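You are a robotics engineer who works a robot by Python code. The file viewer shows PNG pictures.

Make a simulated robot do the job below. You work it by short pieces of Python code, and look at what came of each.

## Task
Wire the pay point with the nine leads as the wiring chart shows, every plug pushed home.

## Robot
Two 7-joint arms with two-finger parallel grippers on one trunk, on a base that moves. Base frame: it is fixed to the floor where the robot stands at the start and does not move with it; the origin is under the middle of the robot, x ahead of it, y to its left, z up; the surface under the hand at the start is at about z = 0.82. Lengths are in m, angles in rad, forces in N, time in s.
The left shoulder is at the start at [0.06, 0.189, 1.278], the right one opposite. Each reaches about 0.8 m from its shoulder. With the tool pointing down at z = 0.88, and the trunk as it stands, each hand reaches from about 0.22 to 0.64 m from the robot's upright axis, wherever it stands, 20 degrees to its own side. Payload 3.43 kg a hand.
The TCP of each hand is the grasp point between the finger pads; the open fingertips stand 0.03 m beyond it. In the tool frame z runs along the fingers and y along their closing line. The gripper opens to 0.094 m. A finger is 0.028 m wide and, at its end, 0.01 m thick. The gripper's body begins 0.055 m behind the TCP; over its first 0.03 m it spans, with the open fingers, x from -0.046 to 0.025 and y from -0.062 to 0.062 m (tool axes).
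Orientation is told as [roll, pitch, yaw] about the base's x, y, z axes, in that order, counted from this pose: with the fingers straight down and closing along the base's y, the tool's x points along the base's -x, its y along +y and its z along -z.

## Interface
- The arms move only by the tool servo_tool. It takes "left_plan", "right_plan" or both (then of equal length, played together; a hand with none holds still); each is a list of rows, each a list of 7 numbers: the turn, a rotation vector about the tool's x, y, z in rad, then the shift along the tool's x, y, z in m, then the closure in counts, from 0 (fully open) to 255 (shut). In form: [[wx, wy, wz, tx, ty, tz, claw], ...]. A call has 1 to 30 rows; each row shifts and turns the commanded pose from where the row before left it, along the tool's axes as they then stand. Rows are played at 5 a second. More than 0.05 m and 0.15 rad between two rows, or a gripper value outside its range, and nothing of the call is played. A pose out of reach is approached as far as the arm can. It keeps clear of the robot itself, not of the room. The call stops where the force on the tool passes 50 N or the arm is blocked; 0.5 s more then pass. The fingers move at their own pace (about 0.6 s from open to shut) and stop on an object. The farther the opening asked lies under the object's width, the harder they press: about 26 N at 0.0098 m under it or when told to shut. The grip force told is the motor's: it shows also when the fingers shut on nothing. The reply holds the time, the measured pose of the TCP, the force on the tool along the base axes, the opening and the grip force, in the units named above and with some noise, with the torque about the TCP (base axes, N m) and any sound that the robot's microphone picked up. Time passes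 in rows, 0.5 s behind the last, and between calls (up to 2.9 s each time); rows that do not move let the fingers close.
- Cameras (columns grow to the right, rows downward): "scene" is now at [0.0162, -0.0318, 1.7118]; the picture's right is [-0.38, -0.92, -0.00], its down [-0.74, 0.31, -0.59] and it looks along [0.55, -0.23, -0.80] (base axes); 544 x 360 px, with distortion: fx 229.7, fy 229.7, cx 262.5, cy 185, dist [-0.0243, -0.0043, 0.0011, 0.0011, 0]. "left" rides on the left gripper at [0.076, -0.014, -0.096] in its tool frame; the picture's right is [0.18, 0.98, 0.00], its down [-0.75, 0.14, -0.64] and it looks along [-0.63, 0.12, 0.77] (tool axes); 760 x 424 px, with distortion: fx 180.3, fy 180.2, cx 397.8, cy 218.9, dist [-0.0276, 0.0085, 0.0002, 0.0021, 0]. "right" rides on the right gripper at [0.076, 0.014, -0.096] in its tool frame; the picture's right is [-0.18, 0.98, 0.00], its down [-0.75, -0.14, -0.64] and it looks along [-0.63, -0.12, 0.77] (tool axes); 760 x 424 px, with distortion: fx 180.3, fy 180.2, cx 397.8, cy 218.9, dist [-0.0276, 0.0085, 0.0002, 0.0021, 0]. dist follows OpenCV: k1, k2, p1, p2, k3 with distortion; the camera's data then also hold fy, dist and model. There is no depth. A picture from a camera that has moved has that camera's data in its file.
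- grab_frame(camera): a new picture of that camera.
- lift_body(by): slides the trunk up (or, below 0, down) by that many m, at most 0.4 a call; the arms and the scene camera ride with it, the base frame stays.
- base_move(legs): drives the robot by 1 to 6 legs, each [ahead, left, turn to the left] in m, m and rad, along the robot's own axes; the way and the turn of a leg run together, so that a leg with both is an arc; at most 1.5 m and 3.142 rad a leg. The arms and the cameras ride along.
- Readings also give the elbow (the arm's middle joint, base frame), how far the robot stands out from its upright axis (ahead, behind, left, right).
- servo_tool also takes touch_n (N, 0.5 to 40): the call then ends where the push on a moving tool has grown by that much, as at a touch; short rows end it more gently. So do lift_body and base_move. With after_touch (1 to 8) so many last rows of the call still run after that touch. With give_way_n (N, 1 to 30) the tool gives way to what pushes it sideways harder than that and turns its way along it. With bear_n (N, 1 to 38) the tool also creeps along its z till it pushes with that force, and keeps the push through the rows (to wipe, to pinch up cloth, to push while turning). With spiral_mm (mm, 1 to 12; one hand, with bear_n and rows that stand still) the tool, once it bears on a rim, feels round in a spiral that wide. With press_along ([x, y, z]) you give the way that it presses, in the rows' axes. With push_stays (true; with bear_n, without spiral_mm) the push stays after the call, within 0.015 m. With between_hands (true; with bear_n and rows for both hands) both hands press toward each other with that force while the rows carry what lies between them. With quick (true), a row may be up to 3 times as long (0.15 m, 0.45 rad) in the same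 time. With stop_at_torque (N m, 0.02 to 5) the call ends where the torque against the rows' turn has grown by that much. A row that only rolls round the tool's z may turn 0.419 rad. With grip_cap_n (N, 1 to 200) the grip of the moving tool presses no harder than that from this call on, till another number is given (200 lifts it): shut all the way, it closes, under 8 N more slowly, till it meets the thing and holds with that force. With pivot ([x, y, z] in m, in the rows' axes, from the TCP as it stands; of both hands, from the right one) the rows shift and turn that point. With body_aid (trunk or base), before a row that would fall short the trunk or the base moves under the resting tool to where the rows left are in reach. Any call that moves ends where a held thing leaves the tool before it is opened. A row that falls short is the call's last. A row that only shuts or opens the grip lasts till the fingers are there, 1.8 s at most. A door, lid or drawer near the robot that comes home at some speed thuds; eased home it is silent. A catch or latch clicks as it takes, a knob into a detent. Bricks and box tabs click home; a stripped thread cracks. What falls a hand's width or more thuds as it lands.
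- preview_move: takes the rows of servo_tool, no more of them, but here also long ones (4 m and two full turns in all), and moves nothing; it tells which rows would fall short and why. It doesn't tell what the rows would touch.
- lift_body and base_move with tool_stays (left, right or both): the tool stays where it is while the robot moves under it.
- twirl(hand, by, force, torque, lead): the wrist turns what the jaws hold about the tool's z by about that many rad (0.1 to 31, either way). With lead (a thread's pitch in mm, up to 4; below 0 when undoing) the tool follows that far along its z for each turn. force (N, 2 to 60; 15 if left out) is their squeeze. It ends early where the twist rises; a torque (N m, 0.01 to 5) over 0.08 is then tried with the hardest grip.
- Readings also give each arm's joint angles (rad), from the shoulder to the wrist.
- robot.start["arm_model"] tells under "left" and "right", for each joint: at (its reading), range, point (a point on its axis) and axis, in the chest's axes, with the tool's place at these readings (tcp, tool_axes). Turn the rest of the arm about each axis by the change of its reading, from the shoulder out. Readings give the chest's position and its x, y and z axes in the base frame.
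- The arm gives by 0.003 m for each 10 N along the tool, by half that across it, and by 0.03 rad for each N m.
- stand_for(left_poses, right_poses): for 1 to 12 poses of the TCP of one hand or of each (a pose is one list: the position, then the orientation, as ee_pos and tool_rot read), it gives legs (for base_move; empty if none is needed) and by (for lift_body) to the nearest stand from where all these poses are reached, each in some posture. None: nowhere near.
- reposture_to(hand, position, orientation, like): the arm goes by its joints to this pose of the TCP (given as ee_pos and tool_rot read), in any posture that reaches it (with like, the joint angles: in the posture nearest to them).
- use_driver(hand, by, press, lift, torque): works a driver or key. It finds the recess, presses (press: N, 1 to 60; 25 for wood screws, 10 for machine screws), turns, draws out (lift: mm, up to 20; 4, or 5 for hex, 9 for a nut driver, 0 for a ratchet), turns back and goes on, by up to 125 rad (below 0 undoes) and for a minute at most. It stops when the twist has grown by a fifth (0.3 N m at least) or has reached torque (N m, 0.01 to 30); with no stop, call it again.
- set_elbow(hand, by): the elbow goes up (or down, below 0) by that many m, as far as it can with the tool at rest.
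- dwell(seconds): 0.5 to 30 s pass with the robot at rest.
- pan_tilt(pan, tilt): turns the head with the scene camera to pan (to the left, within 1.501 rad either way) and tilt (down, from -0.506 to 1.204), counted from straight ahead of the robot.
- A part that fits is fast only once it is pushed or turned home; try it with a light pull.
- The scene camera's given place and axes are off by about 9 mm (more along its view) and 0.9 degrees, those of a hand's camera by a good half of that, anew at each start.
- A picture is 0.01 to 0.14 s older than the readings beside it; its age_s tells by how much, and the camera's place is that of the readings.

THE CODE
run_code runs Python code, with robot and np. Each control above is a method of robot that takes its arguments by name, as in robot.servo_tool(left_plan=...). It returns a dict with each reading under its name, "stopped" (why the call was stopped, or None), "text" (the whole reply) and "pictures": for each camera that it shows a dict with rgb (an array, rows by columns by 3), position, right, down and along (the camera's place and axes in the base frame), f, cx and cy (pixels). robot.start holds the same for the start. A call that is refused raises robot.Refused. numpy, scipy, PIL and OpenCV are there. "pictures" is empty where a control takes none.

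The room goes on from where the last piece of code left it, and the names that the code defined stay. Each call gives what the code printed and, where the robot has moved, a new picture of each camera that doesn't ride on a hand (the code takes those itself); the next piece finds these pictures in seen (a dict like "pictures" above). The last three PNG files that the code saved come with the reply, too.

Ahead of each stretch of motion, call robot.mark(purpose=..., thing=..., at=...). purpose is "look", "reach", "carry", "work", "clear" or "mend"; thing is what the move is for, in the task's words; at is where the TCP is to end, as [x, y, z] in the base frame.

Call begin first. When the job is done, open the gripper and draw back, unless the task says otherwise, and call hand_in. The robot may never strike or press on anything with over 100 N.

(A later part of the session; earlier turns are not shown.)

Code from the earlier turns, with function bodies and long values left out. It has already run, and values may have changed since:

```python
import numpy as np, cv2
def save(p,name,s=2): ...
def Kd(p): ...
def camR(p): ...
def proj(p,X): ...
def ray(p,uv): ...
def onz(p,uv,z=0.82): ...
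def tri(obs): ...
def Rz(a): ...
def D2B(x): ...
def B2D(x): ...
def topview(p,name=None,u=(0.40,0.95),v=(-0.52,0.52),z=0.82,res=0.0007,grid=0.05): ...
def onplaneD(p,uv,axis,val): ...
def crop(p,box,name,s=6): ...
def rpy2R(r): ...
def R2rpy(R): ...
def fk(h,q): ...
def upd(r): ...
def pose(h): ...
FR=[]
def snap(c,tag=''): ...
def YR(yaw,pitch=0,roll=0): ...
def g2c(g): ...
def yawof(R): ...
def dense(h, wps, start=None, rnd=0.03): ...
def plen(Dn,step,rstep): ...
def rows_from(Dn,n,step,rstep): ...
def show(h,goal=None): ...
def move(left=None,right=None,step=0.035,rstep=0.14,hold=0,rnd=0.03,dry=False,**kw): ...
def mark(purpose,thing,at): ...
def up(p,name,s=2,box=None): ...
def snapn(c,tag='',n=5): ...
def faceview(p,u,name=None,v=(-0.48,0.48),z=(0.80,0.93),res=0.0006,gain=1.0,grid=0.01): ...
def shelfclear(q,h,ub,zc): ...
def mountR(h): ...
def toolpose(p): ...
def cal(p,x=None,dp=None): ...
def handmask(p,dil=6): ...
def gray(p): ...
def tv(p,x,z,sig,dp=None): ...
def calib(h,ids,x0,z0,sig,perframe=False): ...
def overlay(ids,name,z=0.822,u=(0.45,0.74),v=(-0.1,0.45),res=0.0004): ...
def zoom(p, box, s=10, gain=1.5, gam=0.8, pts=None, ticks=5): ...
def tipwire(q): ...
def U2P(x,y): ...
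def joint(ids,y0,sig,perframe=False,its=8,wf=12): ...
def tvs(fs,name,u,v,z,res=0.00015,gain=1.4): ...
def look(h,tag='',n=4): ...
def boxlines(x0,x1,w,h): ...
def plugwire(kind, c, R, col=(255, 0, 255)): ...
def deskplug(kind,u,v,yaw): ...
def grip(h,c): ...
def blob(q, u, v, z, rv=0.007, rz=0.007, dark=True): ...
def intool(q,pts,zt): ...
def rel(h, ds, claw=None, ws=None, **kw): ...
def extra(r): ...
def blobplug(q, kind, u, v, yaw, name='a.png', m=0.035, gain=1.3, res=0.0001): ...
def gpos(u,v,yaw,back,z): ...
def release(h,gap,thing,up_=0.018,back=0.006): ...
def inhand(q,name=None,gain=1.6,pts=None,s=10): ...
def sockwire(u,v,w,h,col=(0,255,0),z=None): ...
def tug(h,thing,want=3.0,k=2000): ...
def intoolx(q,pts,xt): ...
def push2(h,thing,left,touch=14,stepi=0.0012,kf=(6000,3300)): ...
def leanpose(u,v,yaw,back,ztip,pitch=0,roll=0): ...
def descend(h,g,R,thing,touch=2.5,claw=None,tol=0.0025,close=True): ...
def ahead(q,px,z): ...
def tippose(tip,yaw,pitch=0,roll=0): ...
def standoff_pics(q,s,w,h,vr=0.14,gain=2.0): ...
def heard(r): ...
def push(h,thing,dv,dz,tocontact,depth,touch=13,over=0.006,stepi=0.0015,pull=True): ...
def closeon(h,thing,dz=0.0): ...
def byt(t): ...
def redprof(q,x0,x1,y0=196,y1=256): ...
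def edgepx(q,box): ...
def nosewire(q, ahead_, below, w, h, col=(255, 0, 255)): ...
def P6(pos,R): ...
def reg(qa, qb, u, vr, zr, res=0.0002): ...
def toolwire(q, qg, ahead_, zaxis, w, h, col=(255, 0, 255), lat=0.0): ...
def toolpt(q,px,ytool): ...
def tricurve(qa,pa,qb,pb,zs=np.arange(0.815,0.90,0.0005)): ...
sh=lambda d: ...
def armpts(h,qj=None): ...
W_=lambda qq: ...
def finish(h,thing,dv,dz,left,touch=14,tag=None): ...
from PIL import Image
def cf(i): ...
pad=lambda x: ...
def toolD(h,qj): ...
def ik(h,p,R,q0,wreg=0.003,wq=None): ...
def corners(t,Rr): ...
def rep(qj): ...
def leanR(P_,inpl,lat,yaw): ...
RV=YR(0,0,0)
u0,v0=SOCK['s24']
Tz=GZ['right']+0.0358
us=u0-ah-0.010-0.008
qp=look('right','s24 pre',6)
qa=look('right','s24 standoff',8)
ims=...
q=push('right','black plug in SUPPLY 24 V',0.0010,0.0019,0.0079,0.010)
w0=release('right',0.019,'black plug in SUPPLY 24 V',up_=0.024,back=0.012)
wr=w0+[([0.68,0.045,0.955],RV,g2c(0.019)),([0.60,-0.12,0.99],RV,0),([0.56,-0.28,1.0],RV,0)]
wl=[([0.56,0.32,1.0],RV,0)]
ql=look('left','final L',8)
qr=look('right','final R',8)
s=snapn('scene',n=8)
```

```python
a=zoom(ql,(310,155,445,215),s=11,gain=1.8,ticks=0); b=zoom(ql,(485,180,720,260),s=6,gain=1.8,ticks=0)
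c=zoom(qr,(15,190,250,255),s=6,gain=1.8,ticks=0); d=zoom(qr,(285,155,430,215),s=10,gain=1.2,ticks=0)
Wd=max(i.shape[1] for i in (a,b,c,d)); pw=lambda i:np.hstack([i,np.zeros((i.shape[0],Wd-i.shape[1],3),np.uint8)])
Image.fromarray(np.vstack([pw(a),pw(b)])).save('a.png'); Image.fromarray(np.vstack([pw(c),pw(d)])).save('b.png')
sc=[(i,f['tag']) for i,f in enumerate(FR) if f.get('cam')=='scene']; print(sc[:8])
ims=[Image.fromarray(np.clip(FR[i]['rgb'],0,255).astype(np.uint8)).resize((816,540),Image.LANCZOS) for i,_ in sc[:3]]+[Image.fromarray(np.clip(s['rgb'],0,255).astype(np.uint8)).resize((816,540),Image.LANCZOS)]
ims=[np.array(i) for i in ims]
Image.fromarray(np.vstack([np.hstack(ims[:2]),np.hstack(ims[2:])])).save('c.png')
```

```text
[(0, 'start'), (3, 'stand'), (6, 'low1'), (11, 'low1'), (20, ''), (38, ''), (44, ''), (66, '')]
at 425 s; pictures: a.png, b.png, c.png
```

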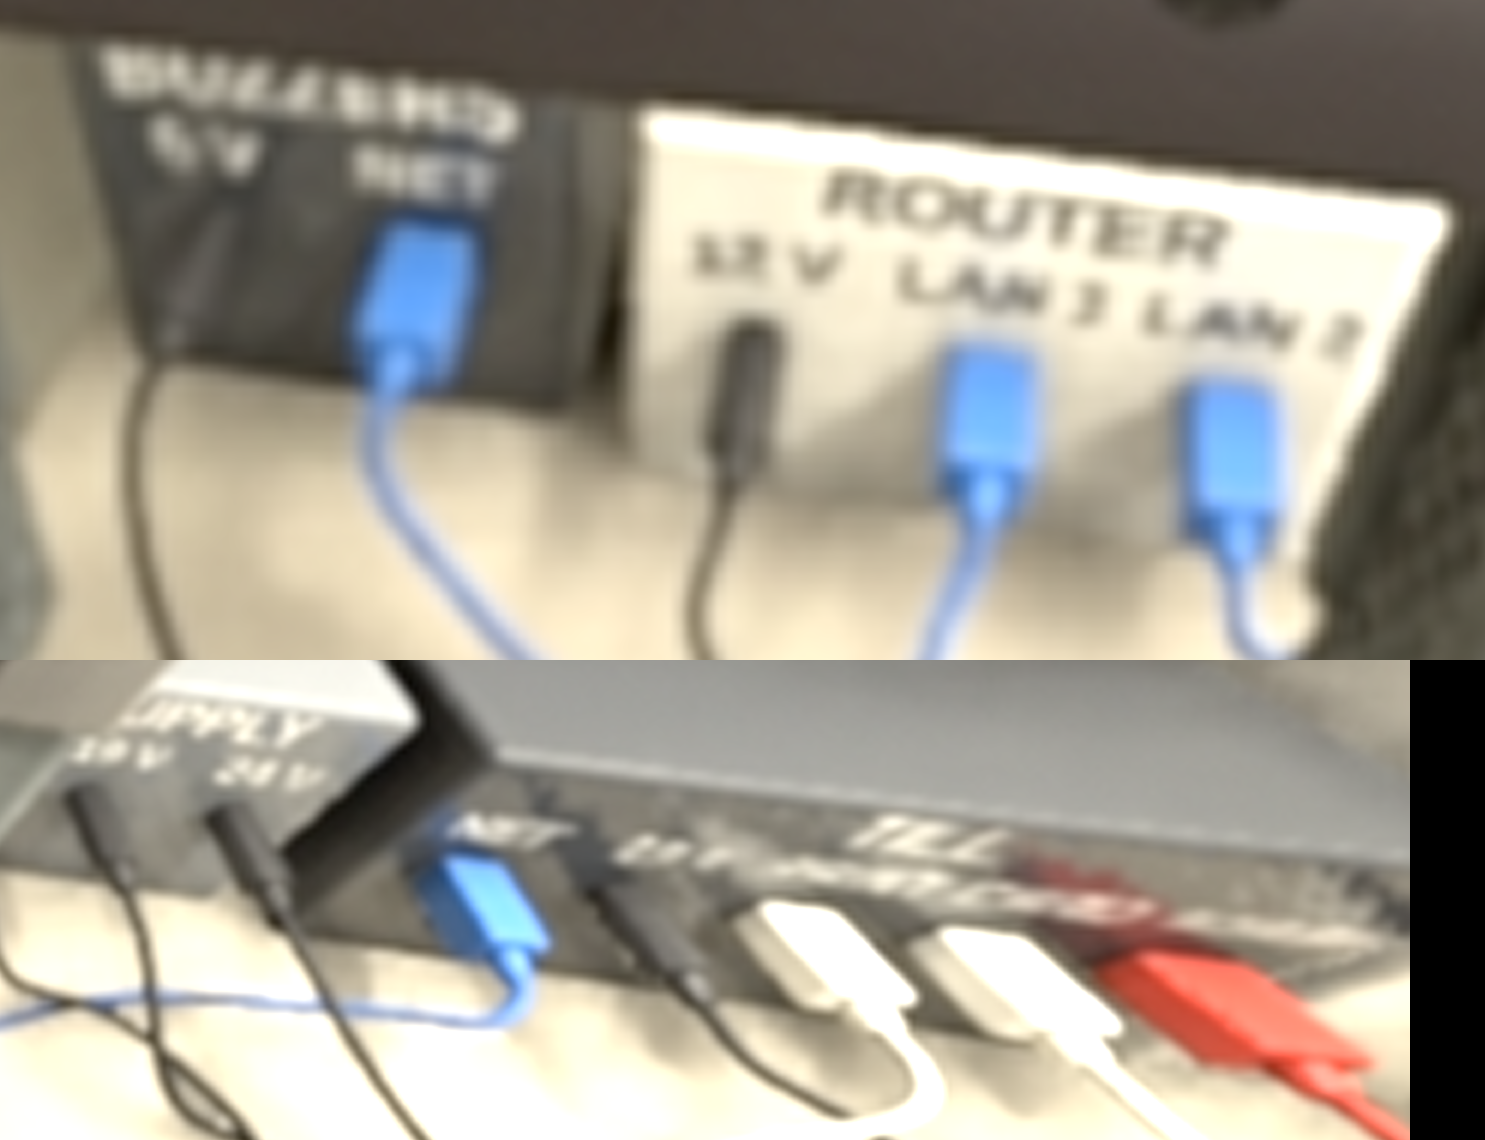

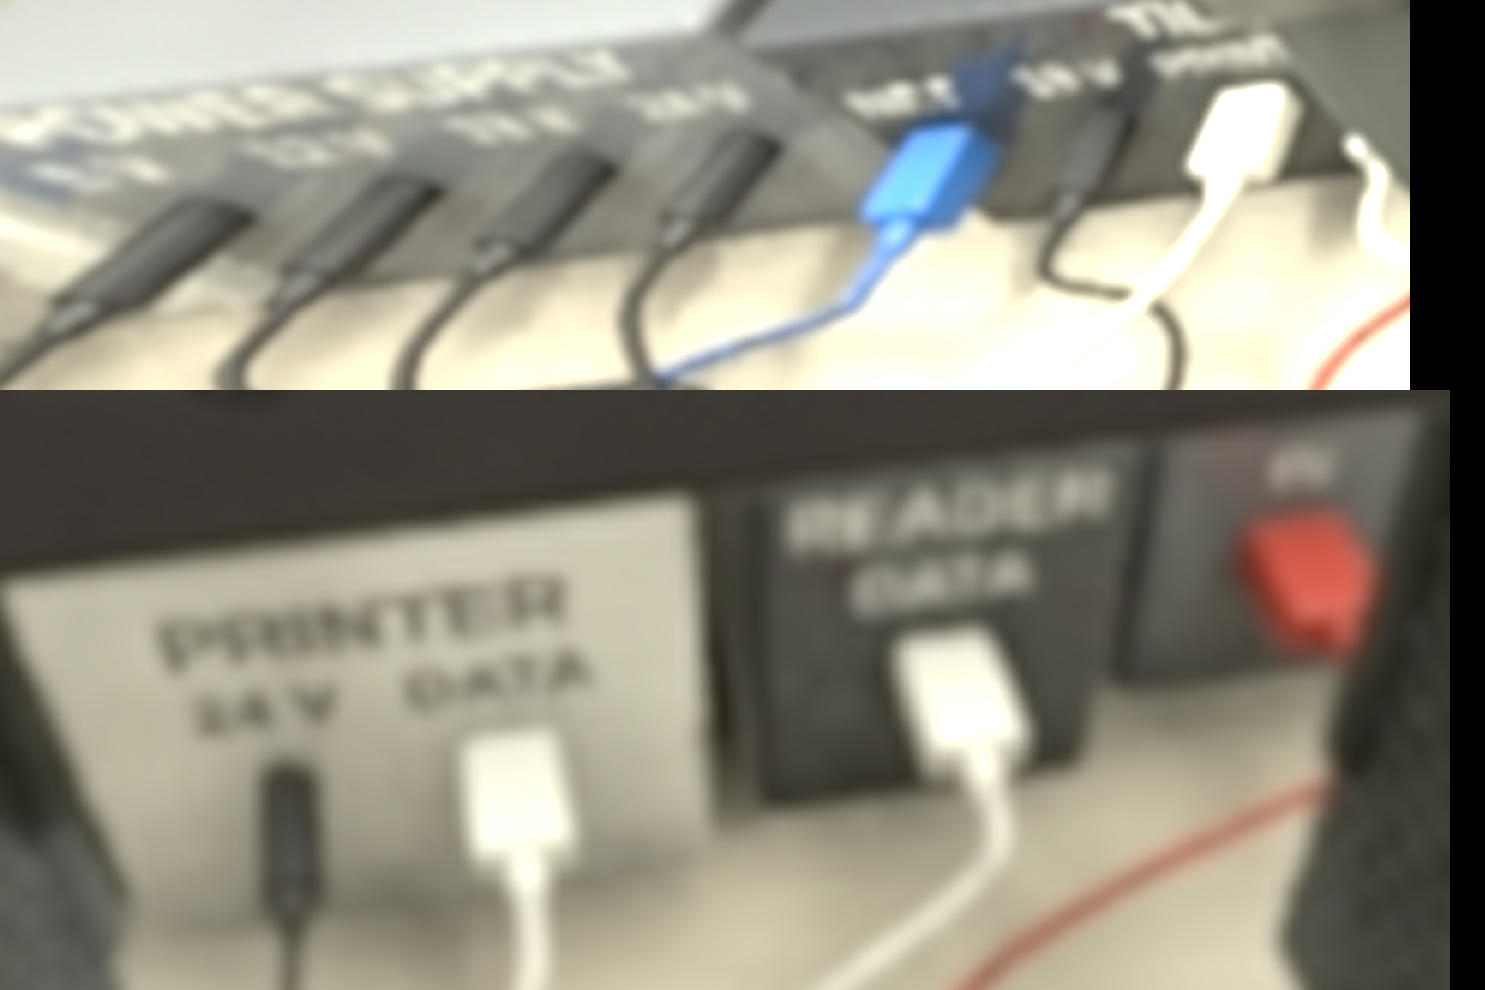

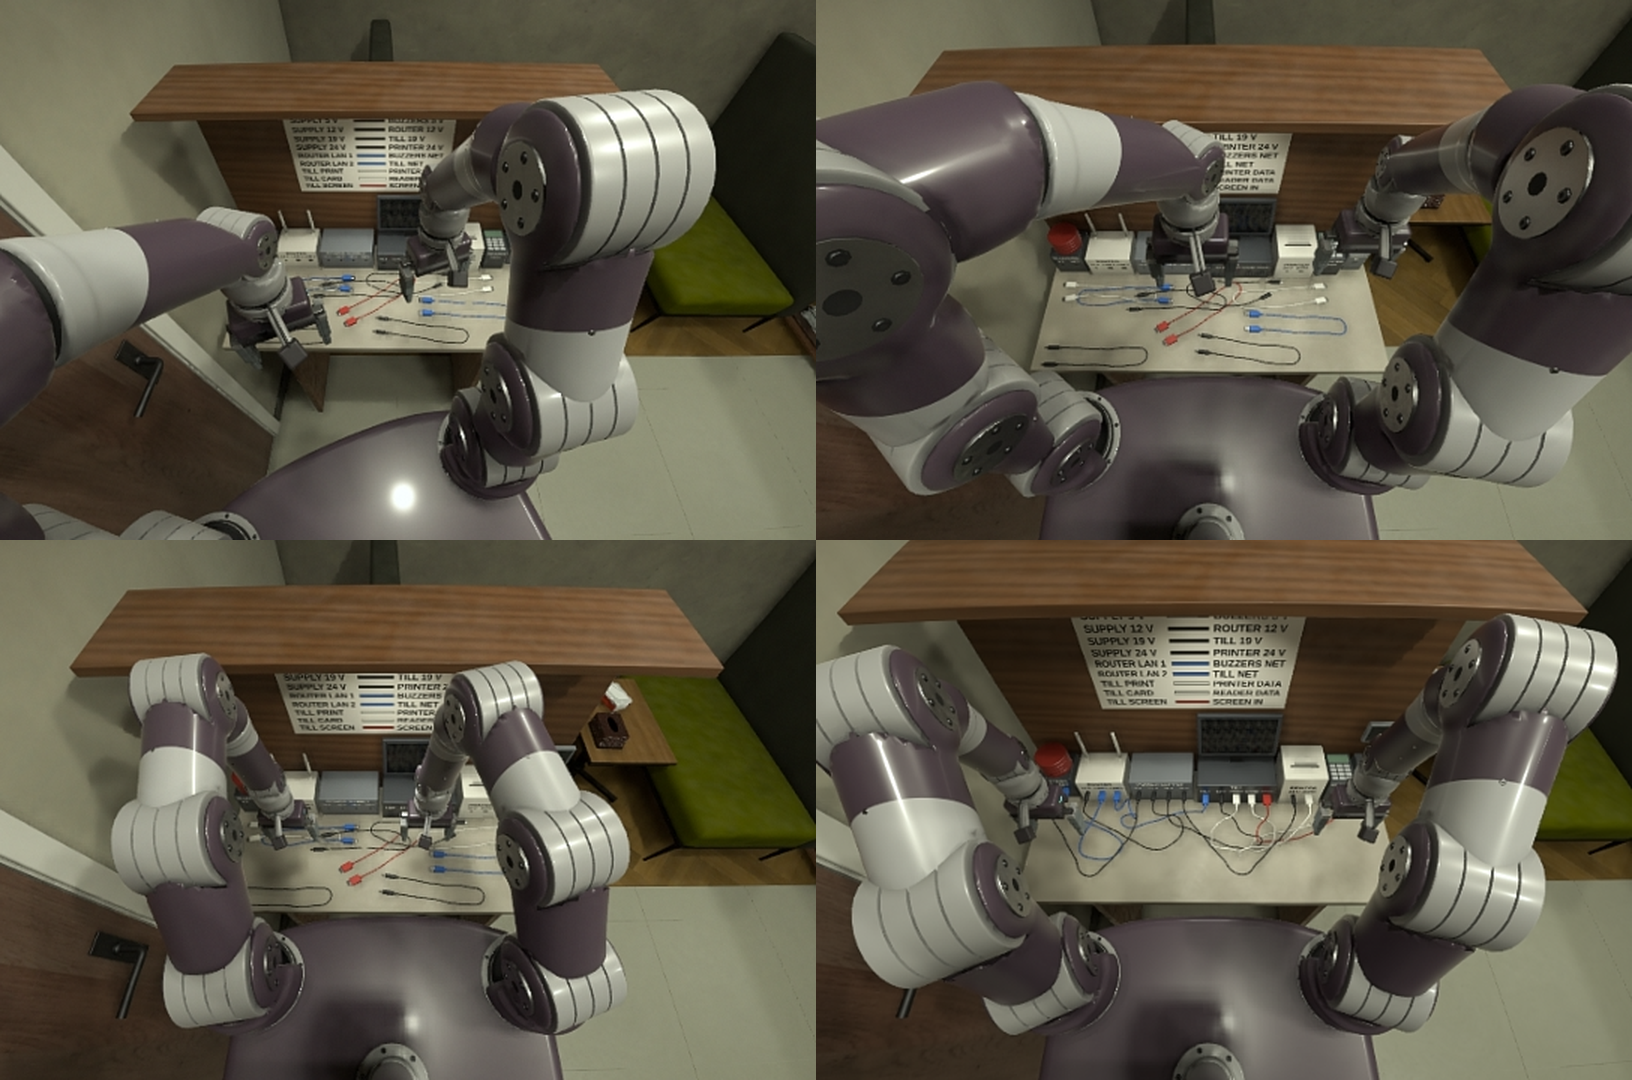

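Request:
hand_in()

```text
Handed in.
```

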